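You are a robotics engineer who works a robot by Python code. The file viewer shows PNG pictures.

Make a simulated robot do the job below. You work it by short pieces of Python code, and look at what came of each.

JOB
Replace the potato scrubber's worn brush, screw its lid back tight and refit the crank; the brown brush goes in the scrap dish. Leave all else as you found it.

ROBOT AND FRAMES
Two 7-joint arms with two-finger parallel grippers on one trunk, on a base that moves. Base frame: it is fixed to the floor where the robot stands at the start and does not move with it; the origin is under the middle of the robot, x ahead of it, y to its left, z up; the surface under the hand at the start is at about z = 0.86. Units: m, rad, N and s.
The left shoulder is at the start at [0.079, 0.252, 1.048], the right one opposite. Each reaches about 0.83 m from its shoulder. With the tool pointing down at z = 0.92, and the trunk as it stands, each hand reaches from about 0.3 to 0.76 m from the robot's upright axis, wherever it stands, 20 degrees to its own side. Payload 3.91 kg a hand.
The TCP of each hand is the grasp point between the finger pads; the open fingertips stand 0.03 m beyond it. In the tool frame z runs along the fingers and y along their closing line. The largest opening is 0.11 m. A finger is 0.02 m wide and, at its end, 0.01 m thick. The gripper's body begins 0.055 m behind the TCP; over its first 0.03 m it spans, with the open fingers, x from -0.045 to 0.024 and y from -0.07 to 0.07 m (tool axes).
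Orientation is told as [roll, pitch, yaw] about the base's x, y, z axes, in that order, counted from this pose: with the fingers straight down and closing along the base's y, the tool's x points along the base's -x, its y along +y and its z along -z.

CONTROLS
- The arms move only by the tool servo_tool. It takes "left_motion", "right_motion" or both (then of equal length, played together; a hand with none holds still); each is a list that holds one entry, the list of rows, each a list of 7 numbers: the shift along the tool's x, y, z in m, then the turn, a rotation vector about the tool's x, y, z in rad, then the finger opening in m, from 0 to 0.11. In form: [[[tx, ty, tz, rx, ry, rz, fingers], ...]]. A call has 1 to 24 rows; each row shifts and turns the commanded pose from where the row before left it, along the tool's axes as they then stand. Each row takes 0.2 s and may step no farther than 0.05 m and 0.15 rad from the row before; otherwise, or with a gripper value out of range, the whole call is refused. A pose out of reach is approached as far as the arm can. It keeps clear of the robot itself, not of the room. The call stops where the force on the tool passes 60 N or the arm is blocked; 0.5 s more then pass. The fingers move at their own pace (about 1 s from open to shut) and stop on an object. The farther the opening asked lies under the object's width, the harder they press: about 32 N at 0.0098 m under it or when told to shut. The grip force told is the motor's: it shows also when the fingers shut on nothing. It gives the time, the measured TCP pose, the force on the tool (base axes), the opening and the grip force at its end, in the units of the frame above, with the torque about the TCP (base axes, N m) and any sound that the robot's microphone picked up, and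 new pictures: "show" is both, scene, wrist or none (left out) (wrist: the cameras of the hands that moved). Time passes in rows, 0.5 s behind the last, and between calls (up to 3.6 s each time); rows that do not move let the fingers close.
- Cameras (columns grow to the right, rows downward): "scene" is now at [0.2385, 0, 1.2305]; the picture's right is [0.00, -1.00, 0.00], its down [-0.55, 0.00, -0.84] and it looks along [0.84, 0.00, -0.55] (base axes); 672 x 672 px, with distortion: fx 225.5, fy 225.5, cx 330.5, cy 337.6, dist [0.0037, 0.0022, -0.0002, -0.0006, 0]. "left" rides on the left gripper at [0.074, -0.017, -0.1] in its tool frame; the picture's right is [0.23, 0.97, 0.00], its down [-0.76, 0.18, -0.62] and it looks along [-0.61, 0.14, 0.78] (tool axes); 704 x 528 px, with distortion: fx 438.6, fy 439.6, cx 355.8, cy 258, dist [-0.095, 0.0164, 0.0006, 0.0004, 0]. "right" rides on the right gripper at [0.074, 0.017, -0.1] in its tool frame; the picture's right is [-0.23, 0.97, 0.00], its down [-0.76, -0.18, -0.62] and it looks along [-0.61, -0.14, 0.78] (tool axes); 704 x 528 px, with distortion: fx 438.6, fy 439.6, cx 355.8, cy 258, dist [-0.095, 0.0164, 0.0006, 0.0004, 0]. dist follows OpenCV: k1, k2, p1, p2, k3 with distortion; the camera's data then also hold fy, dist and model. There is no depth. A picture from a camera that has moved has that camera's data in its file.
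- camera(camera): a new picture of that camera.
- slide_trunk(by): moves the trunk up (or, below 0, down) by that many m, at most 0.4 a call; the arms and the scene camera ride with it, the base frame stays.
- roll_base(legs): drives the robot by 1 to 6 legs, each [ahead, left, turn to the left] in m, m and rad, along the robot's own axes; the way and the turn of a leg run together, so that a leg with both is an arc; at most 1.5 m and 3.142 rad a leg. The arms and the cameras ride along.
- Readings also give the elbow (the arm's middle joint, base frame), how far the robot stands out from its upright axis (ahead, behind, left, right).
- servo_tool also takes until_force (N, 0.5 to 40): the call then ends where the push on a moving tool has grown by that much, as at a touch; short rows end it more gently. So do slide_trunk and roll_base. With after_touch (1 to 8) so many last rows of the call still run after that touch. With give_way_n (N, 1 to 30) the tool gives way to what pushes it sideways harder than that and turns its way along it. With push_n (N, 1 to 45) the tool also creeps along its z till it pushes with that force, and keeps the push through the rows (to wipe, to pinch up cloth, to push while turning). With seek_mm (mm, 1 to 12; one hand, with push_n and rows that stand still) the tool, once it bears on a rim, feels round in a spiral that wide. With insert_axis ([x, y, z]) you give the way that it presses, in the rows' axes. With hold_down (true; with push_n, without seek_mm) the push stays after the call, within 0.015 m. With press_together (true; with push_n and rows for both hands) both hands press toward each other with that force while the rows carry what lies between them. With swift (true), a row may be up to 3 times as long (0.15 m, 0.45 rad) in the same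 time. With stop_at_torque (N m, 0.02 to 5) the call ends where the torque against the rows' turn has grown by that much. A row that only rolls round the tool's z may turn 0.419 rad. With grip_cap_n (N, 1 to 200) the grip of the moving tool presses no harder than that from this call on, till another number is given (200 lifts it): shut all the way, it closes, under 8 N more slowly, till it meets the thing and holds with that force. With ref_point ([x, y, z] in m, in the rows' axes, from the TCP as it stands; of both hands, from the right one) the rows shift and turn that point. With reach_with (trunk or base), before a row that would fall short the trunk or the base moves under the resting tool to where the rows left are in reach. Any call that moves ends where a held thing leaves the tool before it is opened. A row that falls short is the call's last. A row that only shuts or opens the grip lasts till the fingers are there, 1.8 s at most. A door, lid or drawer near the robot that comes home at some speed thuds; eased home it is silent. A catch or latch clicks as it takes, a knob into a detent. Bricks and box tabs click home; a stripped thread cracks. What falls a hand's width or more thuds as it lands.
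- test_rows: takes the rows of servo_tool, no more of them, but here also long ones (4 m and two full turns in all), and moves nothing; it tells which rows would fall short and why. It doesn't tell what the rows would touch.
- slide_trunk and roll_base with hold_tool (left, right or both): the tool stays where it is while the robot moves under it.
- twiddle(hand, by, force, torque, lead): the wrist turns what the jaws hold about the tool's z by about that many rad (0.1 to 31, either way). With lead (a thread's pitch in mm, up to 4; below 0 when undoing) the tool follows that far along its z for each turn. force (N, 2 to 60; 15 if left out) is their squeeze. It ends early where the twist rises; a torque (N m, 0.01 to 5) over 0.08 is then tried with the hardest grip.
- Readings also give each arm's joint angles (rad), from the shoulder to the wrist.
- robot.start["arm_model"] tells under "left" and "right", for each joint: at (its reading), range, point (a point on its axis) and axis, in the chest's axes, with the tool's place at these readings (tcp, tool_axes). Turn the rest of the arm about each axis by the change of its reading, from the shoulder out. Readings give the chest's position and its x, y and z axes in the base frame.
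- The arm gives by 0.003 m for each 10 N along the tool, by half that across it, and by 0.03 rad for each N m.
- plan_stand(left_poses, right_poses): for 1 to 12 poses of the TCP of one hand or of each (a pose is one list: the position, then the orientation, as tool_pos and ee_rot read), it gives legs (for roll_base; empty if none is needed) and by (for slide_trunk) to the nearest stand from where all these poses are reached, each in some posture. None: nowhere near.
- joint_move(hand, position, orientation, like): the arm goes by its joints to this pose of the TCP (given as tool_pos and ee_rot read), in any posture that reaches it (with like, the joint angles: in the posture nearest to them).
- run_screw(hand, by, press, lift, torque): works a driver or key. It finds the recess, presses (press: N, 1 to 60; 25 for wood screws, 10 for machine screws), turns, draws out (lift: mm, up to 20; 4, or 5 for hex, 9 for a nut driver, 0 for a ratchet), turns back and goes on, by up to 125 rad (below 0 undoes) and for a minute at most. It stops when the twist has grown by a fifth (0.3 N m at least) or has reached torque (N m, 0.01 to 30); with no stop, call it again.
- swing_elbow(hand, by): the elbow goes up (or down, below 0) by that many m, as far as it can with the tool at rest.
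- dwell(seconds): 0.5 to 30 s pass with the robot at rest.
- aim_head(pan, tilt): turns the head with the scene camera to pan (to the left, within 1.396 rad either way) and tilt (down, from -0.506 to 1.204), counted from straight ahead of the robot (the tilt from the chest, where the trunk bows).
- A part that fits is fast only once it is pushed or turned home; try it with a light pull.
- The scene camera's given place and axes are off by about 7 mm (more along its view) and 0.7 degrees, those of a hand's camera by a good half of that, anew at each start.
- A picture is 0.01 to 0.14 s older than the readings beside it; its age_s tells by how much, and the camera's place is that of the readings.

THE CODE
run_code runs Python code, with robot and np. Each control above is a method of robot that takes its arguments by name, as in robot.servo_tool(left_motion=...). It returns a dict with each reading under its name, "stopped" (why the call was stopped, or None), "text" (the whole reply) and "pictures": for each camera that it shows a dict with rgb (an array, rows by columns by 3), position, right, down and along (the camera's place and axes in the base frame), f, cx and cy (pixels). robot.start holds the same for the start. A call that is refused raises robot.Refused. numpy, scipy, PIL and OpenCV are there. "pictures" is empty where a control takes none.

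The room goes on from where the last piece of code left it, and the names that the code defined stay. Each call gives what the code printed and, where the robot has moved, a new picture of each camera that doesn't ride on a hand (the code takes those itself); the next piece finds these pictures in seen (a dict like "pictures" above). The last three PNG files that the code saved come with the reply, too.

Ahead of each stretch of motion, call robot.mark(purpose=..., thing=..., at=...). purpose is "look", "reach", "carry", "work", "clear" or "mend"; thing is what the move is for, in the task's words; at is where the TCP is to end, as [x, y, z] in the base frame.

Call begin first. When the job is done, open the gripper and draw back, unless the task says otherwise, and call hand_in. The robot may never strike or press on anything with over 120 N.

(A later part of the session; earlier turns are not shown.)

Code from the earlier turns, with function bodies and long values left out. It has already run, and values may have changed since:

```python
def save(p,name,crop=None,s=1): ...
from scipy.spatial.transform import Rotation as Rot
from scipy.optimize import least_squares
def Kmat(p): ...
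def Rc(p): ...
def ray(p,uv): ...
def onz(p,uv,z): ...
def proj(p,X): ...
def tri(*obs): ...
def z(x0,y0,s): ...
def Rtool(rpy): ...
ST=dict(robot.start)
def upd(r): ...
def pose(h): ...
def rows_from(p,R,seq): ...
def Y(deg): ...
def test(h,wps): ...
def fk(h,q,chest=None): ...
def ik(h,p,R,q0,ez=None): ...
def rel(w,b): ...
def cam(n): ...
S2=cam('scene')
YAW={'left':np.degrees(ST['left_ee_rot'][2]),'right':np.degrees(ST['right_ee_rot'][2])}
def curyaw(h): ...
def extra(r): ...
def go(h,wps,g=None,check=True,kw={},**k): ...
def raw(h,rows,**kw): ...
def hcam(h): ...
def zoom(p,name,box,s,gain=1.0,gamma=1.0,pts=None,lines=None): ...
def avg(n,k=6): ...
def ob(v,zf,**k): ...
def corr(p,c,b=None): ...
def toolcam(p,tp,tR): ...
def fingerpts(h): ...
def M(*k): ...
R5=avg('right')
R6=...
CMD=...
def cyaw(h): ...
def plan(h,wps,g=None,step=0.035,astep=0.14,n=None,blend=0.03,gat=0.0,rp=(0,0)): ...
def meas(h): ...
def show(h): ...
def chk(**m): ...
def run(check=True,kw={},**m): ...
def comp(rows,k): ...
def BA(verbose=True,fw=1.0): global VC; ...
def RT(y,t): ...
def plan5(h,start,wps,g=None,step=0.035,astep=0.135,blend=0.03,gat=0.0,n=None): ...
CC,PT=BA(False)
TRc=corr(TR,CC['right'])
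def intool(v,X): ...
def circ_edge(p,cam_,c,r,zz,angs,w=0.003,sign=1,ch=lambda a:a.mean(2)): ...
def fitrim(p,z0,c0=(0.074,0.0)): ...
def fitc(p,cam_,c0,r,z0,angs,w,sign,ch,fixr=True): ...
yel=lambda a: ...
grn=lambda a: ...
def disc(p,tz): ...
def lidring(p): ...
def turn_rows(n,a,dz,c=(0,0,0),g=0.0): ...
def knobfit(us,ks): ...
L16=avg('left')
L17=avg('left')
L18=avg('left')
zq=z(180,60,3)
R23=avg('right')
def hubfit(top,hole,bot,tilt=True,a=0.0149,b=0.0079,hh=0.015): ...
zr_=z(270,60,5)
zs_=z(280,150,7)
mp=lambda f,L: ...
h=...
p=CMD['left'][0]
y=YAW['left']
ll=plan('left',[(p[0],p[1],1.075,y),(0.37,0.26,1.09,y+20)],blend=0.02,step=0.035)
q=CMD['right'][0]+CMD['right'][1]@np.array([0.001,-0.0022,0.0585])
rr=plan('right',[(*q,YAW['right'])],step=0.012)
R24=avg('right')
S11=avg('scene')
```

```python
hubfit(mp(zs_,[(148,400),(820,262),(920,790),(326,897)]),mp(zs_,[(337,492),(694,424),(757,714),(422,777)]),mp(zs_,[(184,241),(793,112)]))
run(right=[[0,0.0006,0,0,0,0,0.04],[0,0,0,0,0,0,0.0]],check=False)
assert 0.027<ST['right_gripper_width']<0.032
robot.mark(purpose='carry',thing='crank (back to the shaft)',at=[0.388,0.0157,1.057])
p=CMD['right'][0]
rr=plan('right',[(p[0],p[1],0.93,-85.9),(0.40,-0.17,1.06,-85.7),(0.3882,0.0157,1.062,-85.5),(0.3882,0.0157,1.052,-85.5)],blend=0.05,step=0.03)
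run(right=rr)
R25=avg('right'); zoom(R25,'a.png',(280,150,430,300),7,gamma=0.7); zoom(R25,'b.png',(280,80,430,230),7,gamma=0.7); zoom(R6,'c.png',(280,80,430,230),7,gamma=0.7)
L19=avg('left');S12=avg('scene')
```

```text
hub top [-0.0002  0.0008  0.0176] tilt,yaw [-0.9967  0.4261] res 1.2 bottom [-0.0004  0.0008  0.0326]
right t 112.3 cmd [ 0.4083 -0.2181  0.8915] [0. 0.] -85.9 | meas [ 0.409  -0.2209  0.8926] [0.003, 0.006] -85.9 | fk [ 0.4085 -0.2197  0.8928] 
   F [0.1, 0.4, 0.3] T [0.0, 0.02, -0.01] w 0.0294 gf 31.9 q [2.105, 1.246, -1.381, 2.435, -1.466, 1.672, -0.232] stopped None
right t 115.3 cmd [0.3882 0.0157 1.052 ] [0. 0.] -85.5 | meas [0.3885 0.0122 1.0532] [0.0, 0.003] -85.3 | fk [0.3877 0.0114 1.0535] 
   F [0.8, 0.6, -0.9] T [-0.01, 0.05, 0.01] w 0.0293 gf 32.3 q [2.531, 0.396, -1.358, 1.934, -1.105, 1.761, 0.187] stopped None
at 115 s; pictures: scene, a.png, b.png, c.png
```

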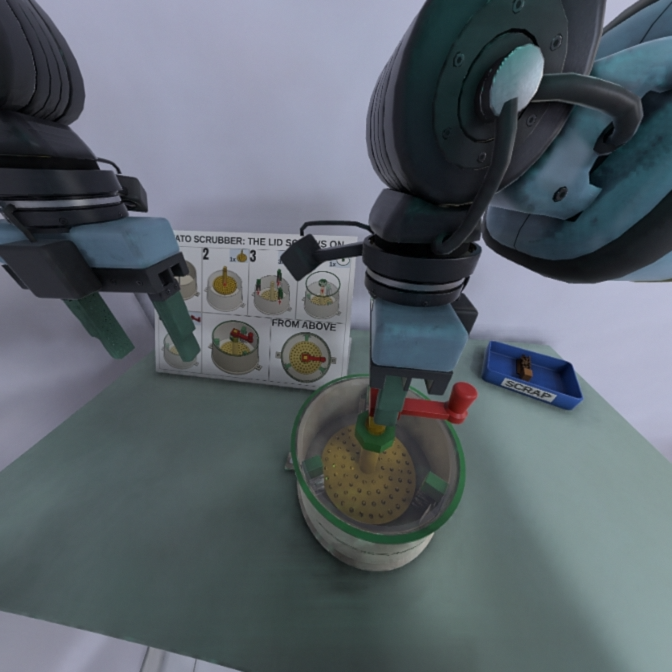

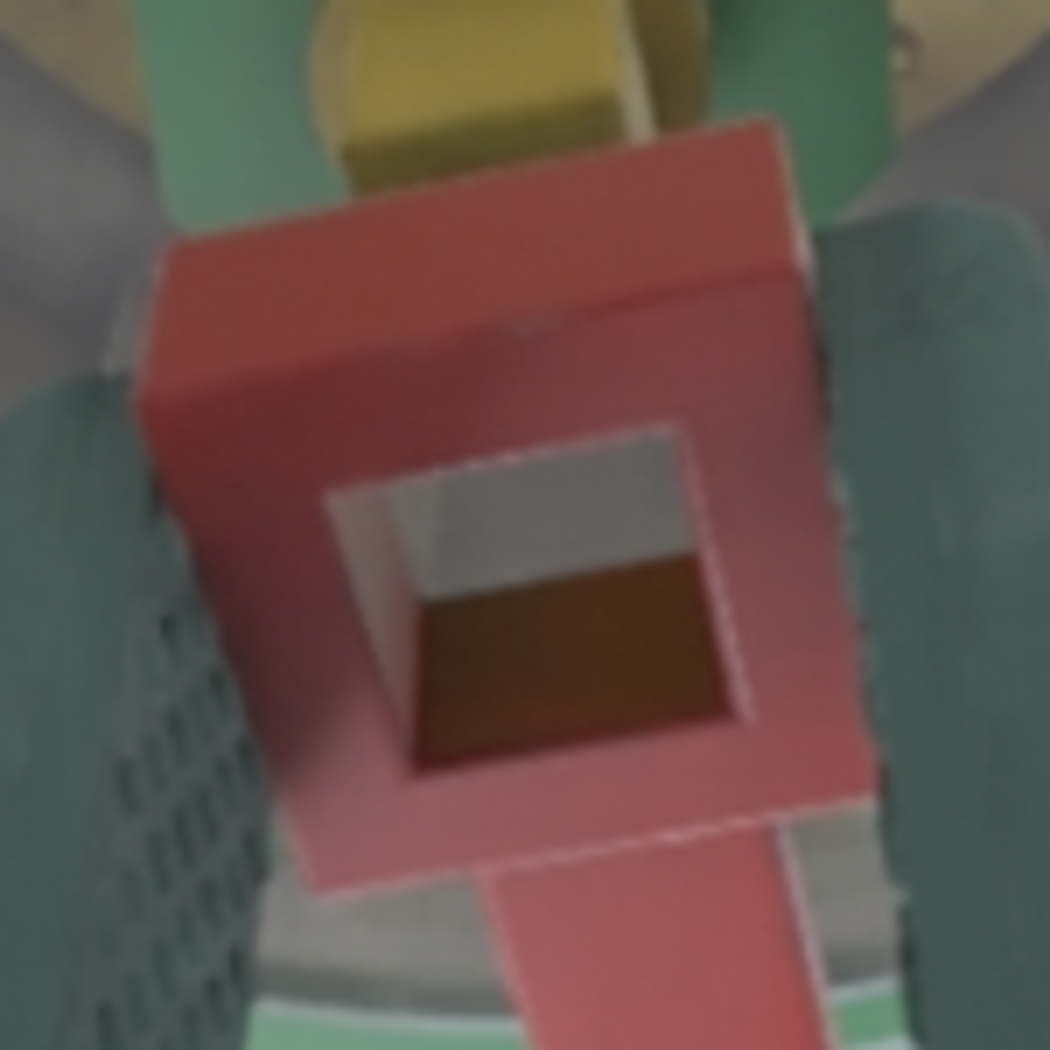

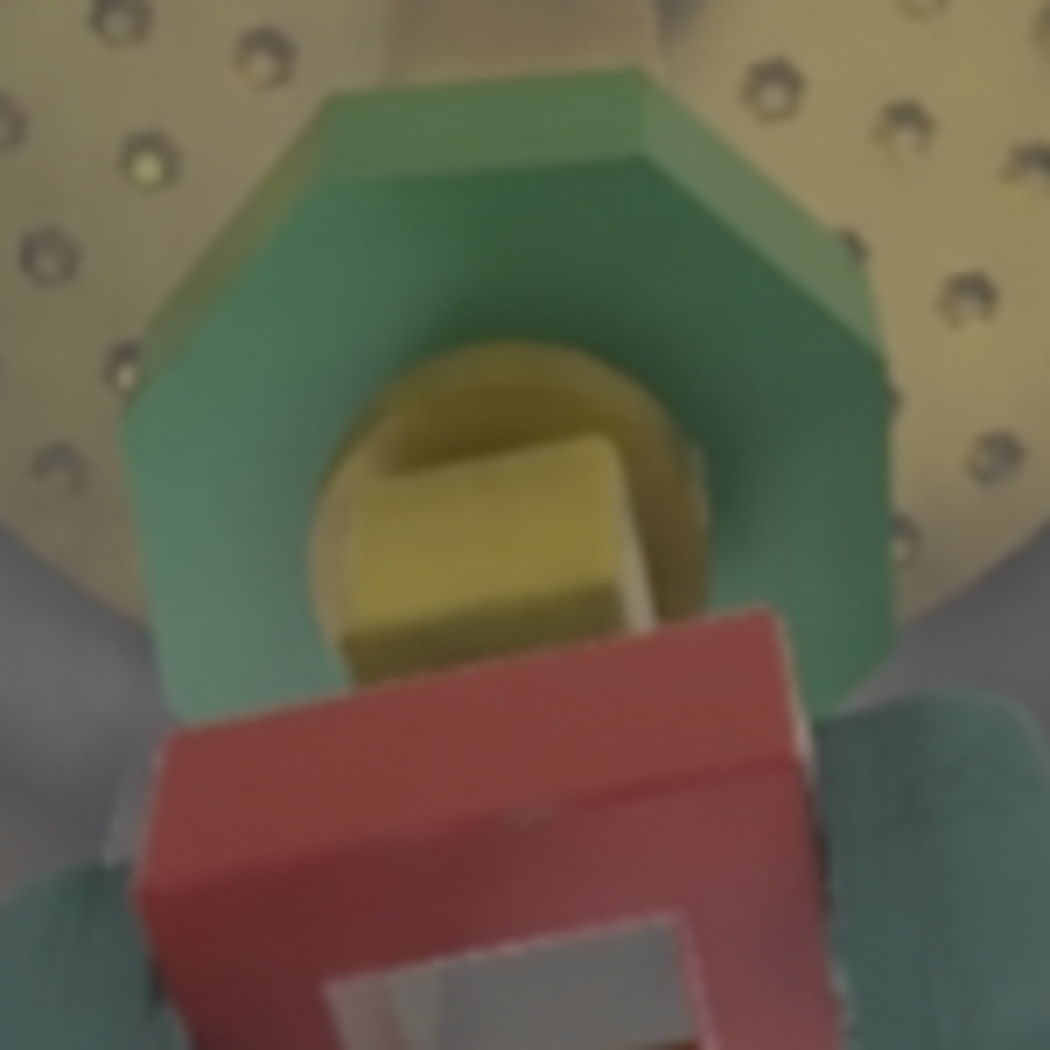

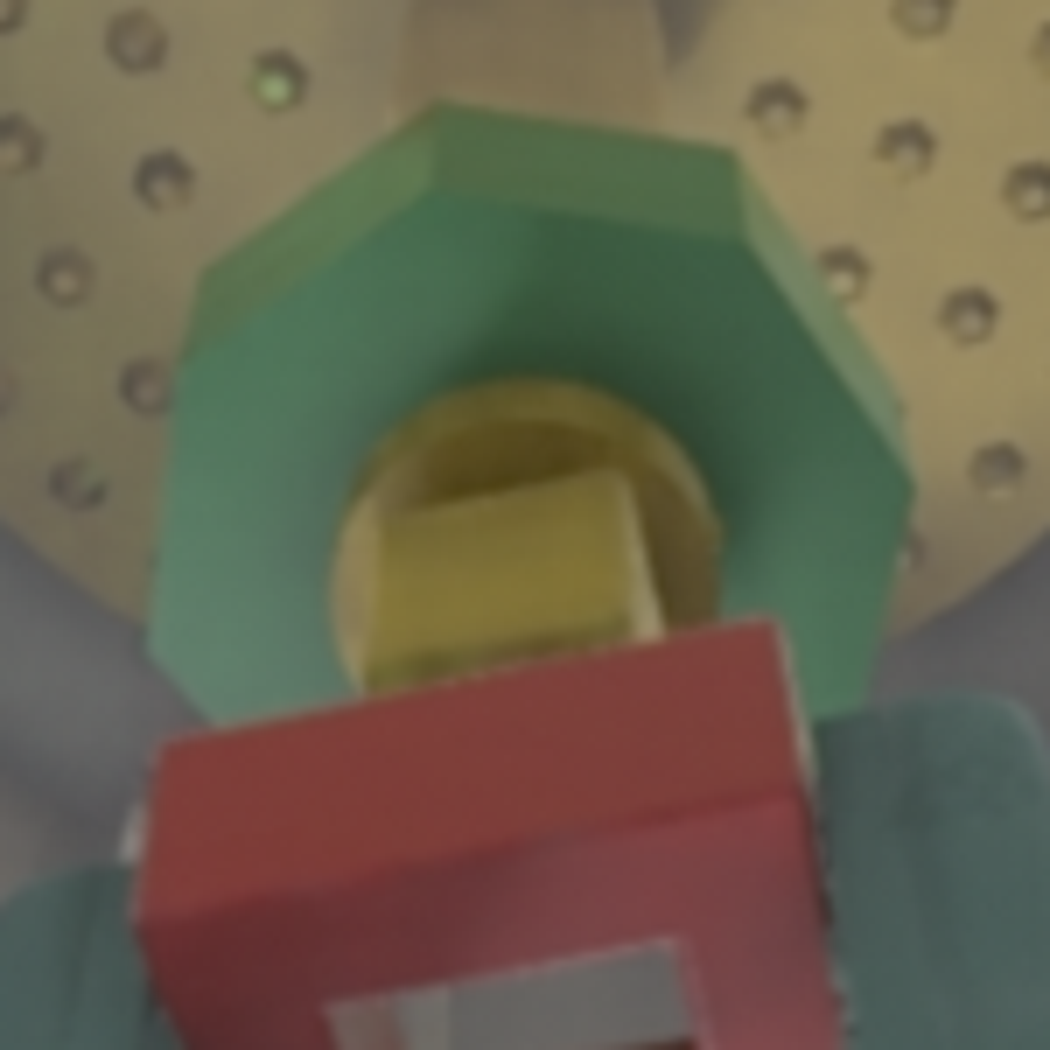

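```python
h25=hubfit(mp(zs_,[(134,406),(804,267),None,(318,897)]),mp(zs_,[(323,496),(682,426),(744,717),(408,779)]),mp(zs_,[(169,245),(776,116)]))
zt=z(280,80,7)
def kf(us,ks,zz=None):
    uv=np.array([zt(*u) for u in us]); k=np.array(ks)*np.pi/4
    s=least_squares(lambda x:np.r_[(proj(TRc,np.c_[x[0]+0.0241*np.cos(k+x[3]),x[1]+0.0241*np.sin(k+x[3]),np.full(len(k),x[2])])-uv).ravel(),0 if zz is None else (x[2]-zz)*1e4],[0,0,0.07,0]); print('knob',s.x[:3],np.degrees(s.x[3]),np.abs(s.fun).max()); return s.x
def discR(p,tz): return fitc(p,TRc,(0,0),0.0615,tz-0.903,np.r_[np.arange(60,140,2),np.arange(225,310,2)],0.007,-1,yel)
for p in (R5,R6,R25): print(p['tp'],discR(p,p['tp'][2]),fitc(p,TRc,(0,0),0.099,p['tp'][2]-0.9685,np.r_[np.arange(70,145,2),np.arange(220,300,2)],0.006,-1,grn))
kf([(432,188),(746,240),(918,488),(146,652),(182,366)],[0,1,2,-2,-1])
kf([(318,184),(643,154),(888,366),(898,646),(168,708),(121,422)],[0,1,2,3,-2,-1])
for nm,us,zz in(('R6',[(366,663),(634,612)],0.0477),('R25',[(341,640),(620,582)],0.0437)):
    c=np.array([onz(TRc,zt(*u),zz) for u in us]); print(nm,c,c.mean(0)-[0.0074,0,0],np.degrees(np.arctan2(-(c[1]-c[0])[0],(c[1]-c[0])[1])))
for nm,us,zz in(('R6',[(380,518),(622,466)],0.0477+0.018),('R25',[(357,485),(607,432)],0.0437+0.018)):
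    c=np.array([onz(TRc,zt(*u),zz) for u in us]); print(nm,c,c.mean(0)-[0.0074,0,0],np.degrees(np.arctan2(-(c[1]-c[0])[0],(c[1]-c[0])[1])))
```

```text
hub top [-0.0002  0.0002  0.0175] tilt,yaw [-1.0135  0.3511] res 1.35 bottom [-0.0005  0.0002  0.0325]
[0.3869 0.0154 1.0222] (array([0.0059, 0.0011, 0.12  ]), 81, np.float64(7e-05)) (array([ 0.0002, -0.0003,  0.0534]), 78, np.float64(0.00011))
[0.3893 0.0163 1.0576] (array([0.0063, 0.0006, 0.1527]), 81, np.float64(7e-05)) (array([ 0.0002, -0.0008,  0.0886]), 78, np.float64(5e-05))
[0.3875 0.012  1.0533] (array([0.009 , 0.0006, 0.1493]), 82, np.float64(6e-05)) (array([ 0.0034, -0.0005,  0.0848]), 76, np.float64(6e-05))
knob [-0.0005 -0.0008  0.0739] 0.5207975139988847 0.6054916370244428
knob [ 0.0031 -0.0005  0.0704] -14.03093294084504 0.6915344667396255
R6 [[ 0.0084 -0.0072  0.0477]
 [ 0.0081  0.0072  0.0477]] [ 0.0008 -0.      0.0477] 1.5235695017428605
R25 [[ 0.012  -0.0074  0.0437]
 [ 0.0118  0.0072  0.0437]] [ 0.0045 -0.0001  0.0437] 0.5579535483558722
R6 [[ 0.0083 -0.0073  0.0657]
 [ 0.0082  0.0069  0.0657]] [ 0.0009 -0.0002  0.0657] 0.41646310575123824
R25 [[ 0.0123 -0.0074  0.0617]
 [ 0.0122  0.0069  0.0617]] [ 0.0048 -0.0002  0.0617] 0.6942941854636748
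at 115 s; pictures: none, as the robot has not moved
```

```python
z5=z(200,90,3); c=np.array([onz(TRc,z5(*u),0.0135) for u in [(388,423),(527,396),(551,501),(424,526)]]); print(c,c.mean(0))
robot.mark(purpose='work',thing='crank (push it onto the shaft)',at=[0.388,0.0157,1.022])
rows=[[0.0036,-0.0002,0.003,0,0,0,0],[0,0,0.003,0,0,0,0]]+[[0,0,0.002,0,0,0,0]]*4+[[0,0,0.003,0,0,0,0]]*8
run(right=rows,kw=dict(until_force=8))
R26=avg('right'); zoom(R26,'a.png',(200,90,540,380),3,gamma=0.8); zoom(R5,'b.png',(200,90,540,380),3,gamma=0.8)
p=R26; print(fitc(p,TRc,(0,0),0.099,p['tp'][2]-0.9685,np.r_[np.arange(70,145,2),np.arange(220,300,2)],0.006,-1,grn))
```

```text
[[ 0.0068 -0.0069  0.0135]
 [ 0.0068  0.0077  0.0135]
 [-0.007   0.0074  0.0135]
 [-0.0072 -0.0067  0.0135]] [-0.0002  0.0004  0.0135]
   > stopped in row 14 (right hand): the force on the tool changed by as much as was asked; the commanded pose now lies on the row's line, as far along as the tool got
  (resync right )
right t 118.8 cmd [0.3886 0.0163 1.0219] [0.002 0.003] -85.3 | meas [0.3886 0.0163 1.0219] [0.002, 0.003] -85.3 | fk [0.3875 0.0154 1.022 ] 
   F [0.2, 0.5, 0.1] T [0.01, -0.01, 0.01] w 0.0293 gf 32.3 q [2.478, 0.396, -1.391, 1.981, -1.166, 1.716, 0.208] stopped stopped in row 14 (right hand): the force on the tool changed by as much as was asked; the commanded pose now lies on the row's line, as far along as the tool got
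(array([-0.0007, -0.0004,  0.0536]), 76, np.float64(9e-05))
at 119 s; pictures: scene, a.png, b.png
```

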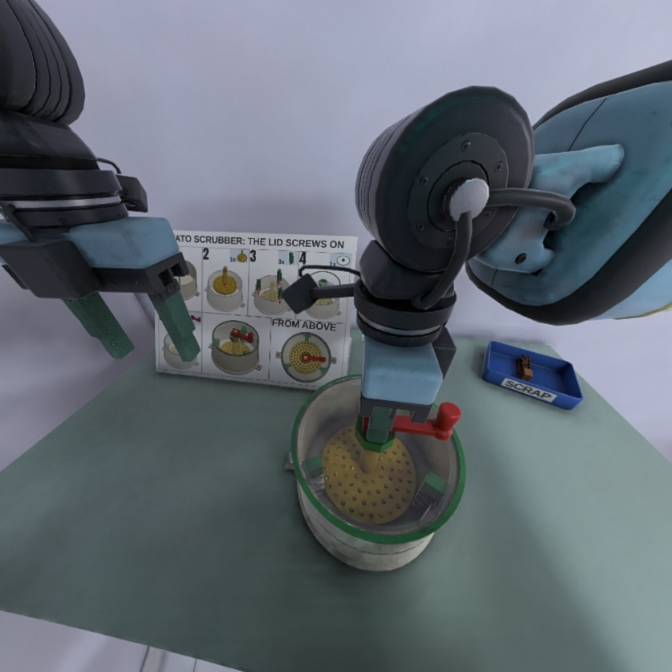

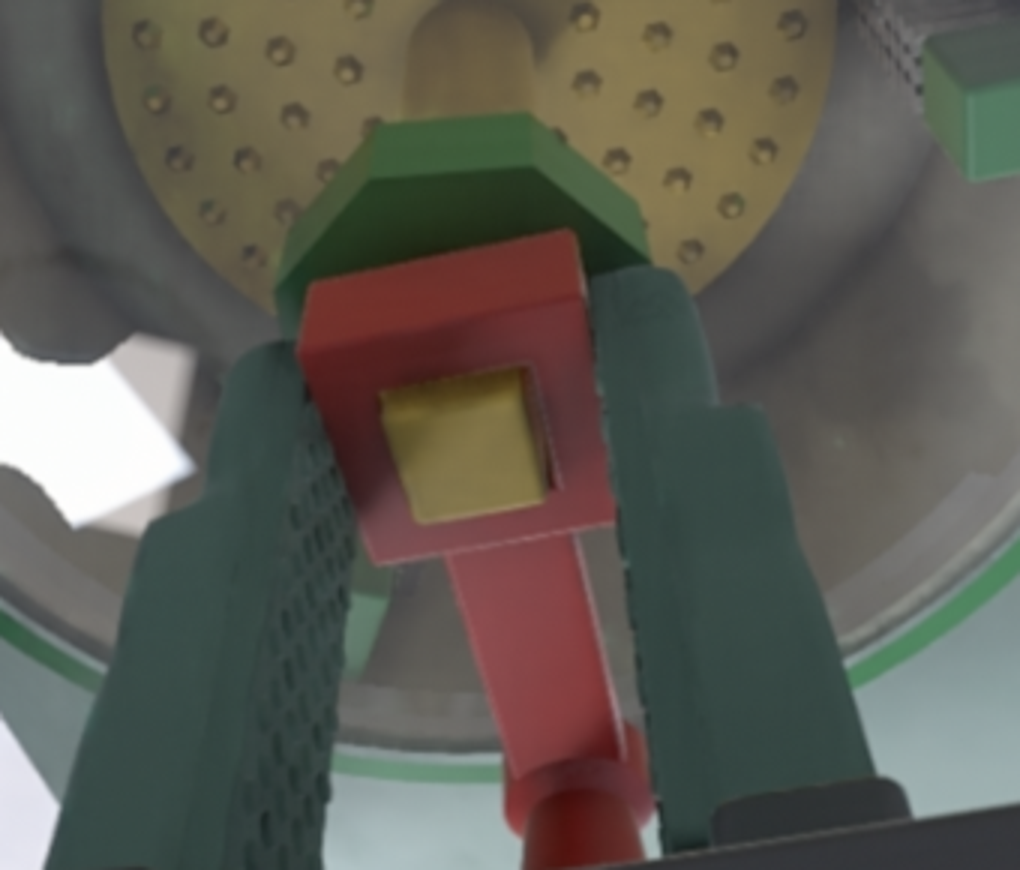

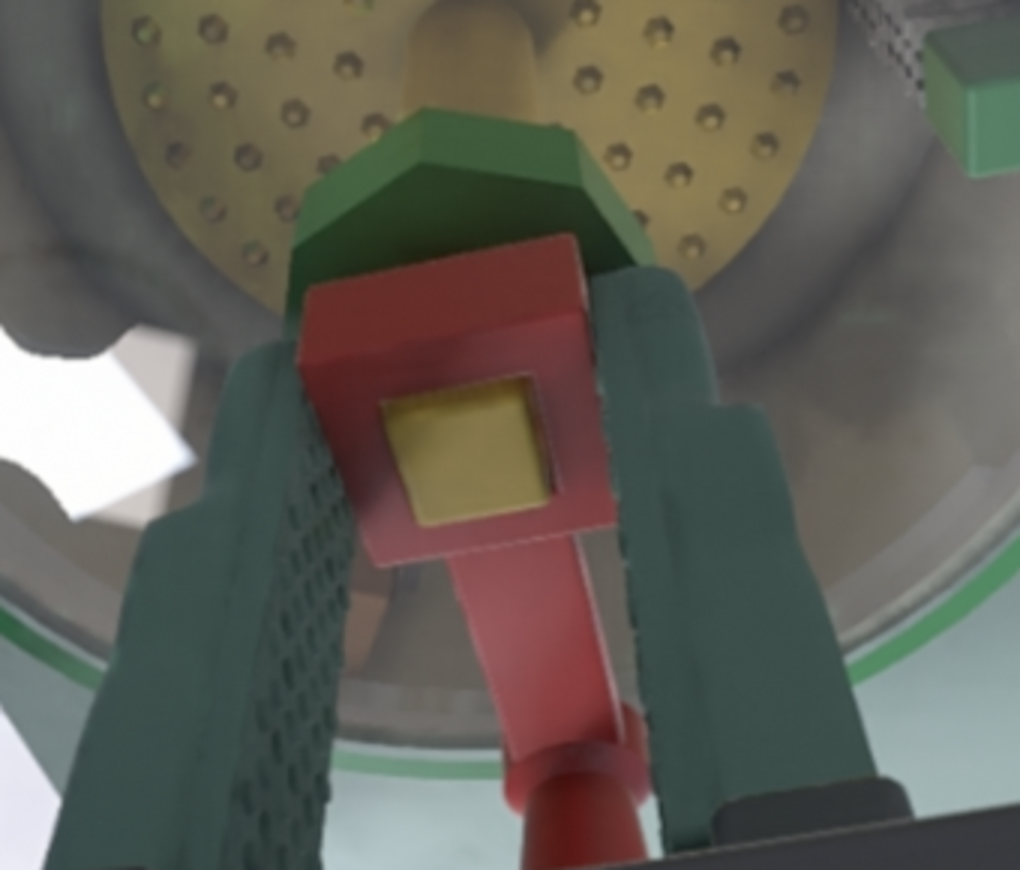

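```python
robot.mark(purpose='clear',thing='crank',at=[0.42,-0.19,1.11])
run(right=[[0,0,0,0,0,0,0.056]],check=False)
R27=avg('right'); zoom(R27,'a.png',(200,90,540,380),3,gamma=0.8)
p=CMD['right'][0]; y=YAW['right']
run(right=plan('right',[(p[0],p[1],1.10,y),(0.42,-0.19,1.11,y)],g=0.08,gat=0.3,blend=0.025,step=0.035))
S13=avg('scene'); zoom(S13,'b.png',(275,365,485,580),4.5,gamma=0.7); zoom(S2,'c.png',(275,365,485,580),4.5,gamma=0.7)
```

```text
> left_mean force: [0.03, -0.04, 0.13]
   > right_mean force: [0.23, 0.02, 0.22]
right t 119.4 cmd [0.3886 0.0163 1.0219] [0.002 0.003] -85.3 | meas [0.3886 0.0164 1.0218] [0.002, 0.005] -85.3 | fk [0.3876 0.0154 1.0219] 
   F [-0.5, 0.3, -0.1] T [0.01, 0.04, 0.0] w 0.0561 gf 0.0 q [2.478, 0.396, -1.391, 1.981, -1.166, 1.716, 0.209] stopped None
right t 121.7 cmd [ 0.42 -0.19  1.11] [0. 0.] -85.3 | meas [ 0.4182 -0.1905  1.1095] [0.002, 0.005] -85.3 | fk [ 0.4177 -0.1895  1.1094] 
   F [-0.7, 0.2, 0.2] T [-0.01, 0.0, 0.03] w 0.0804 gf 0.0 q [2.613, 0.958, -1.262, 2.047, -0.963, 2.012, -0.159] stopped None
at 122 s; pictures: scene, a.png, b.png, c.png
```

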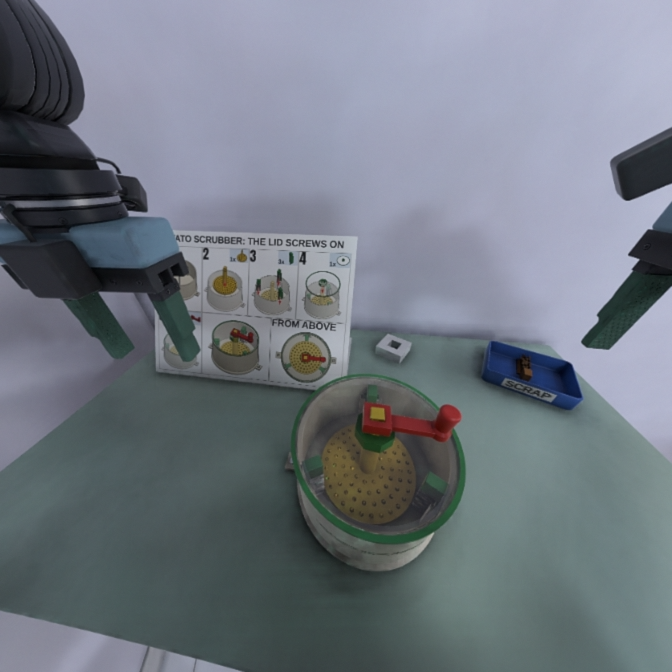

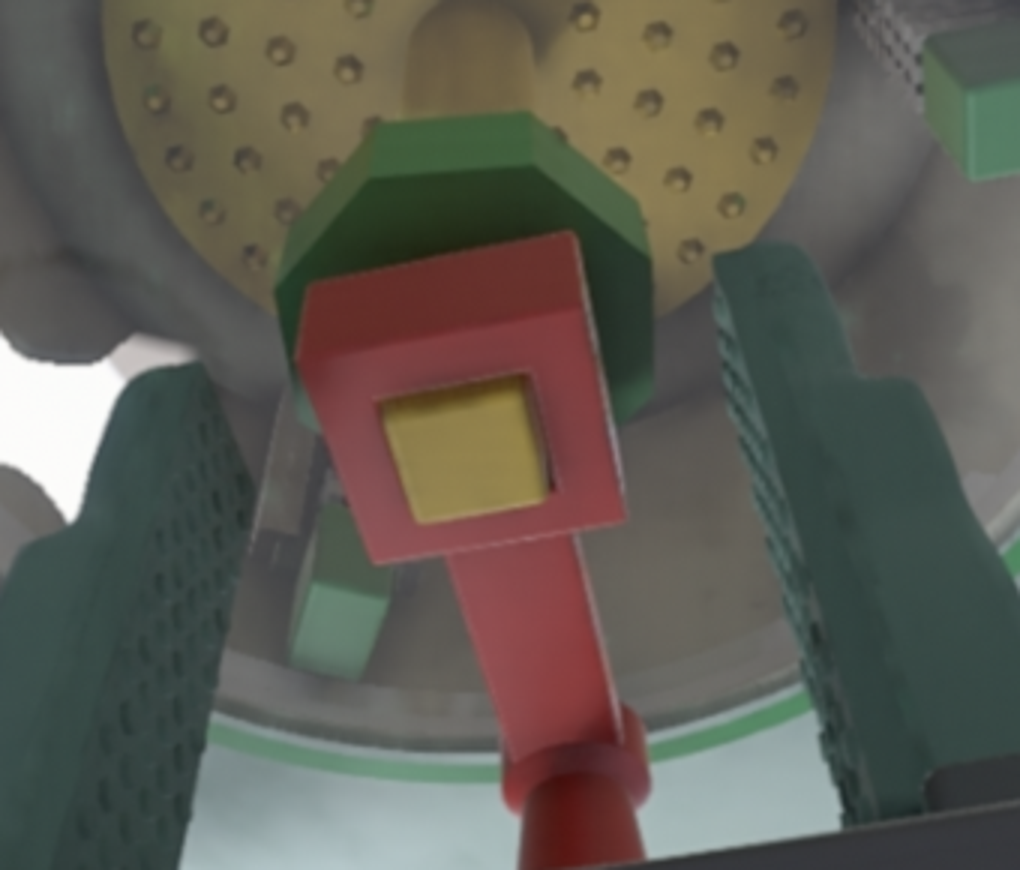

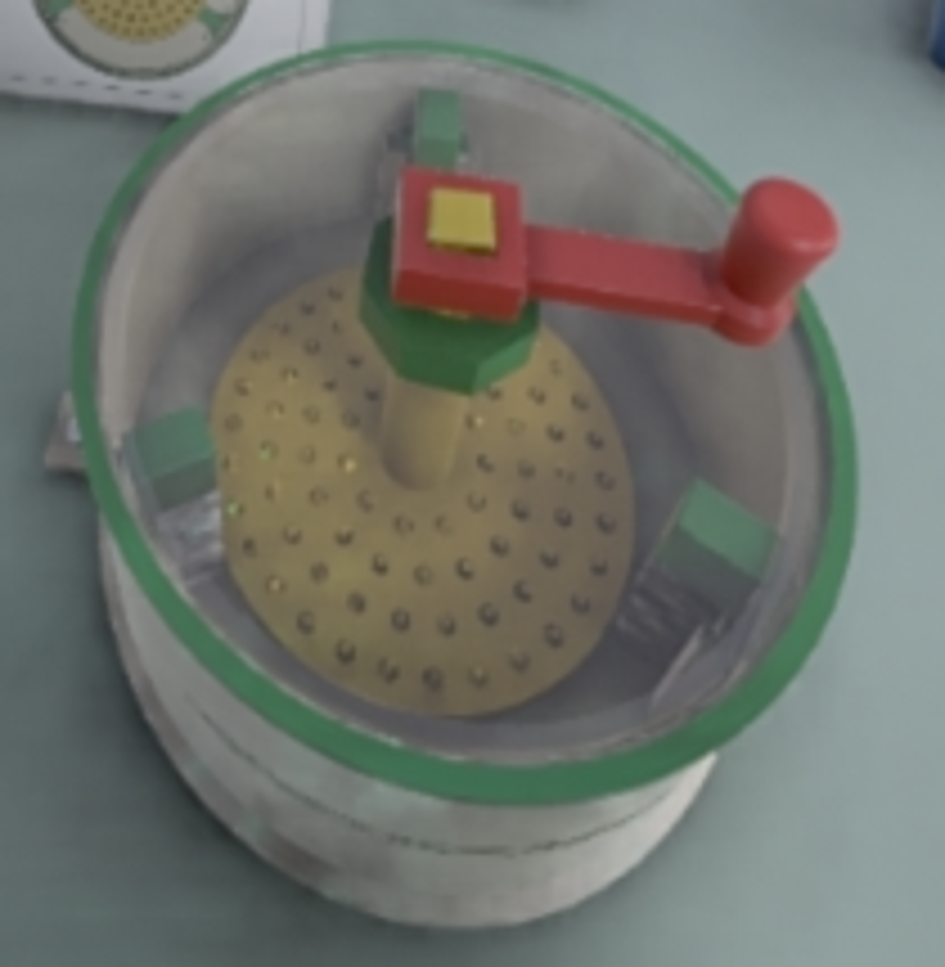

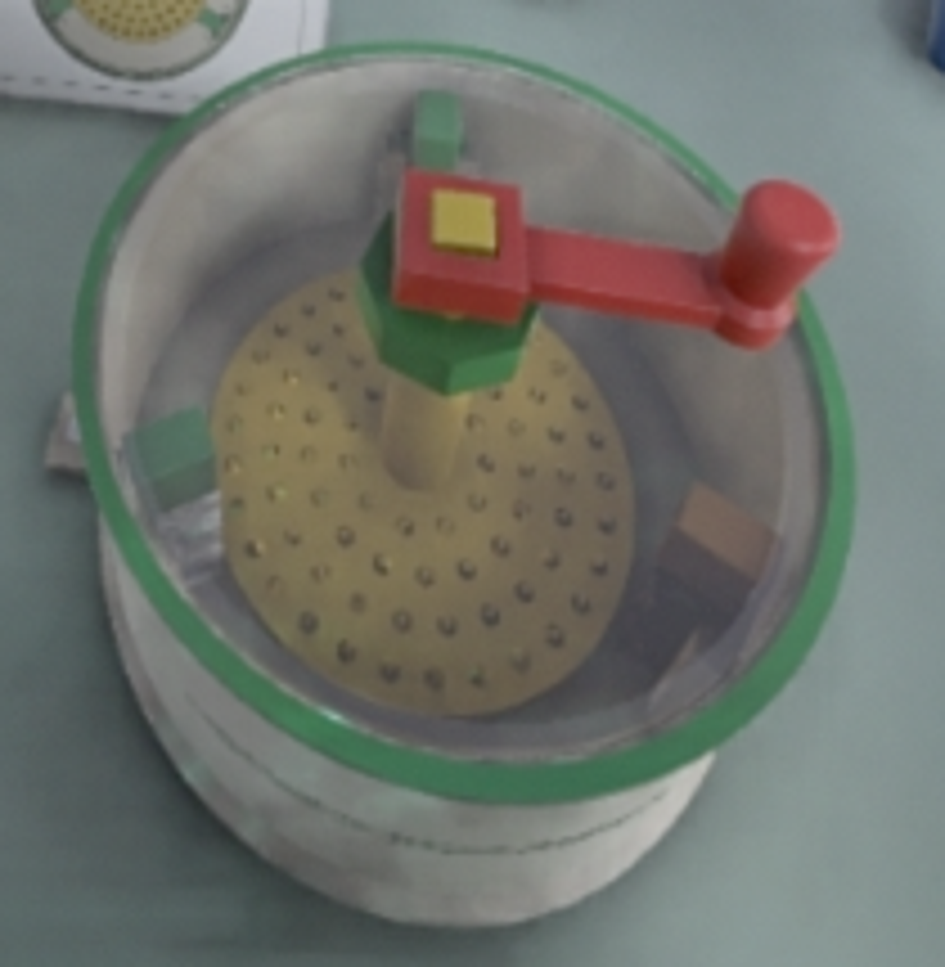

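Request:
hand_in()

```text
Handed in.
```

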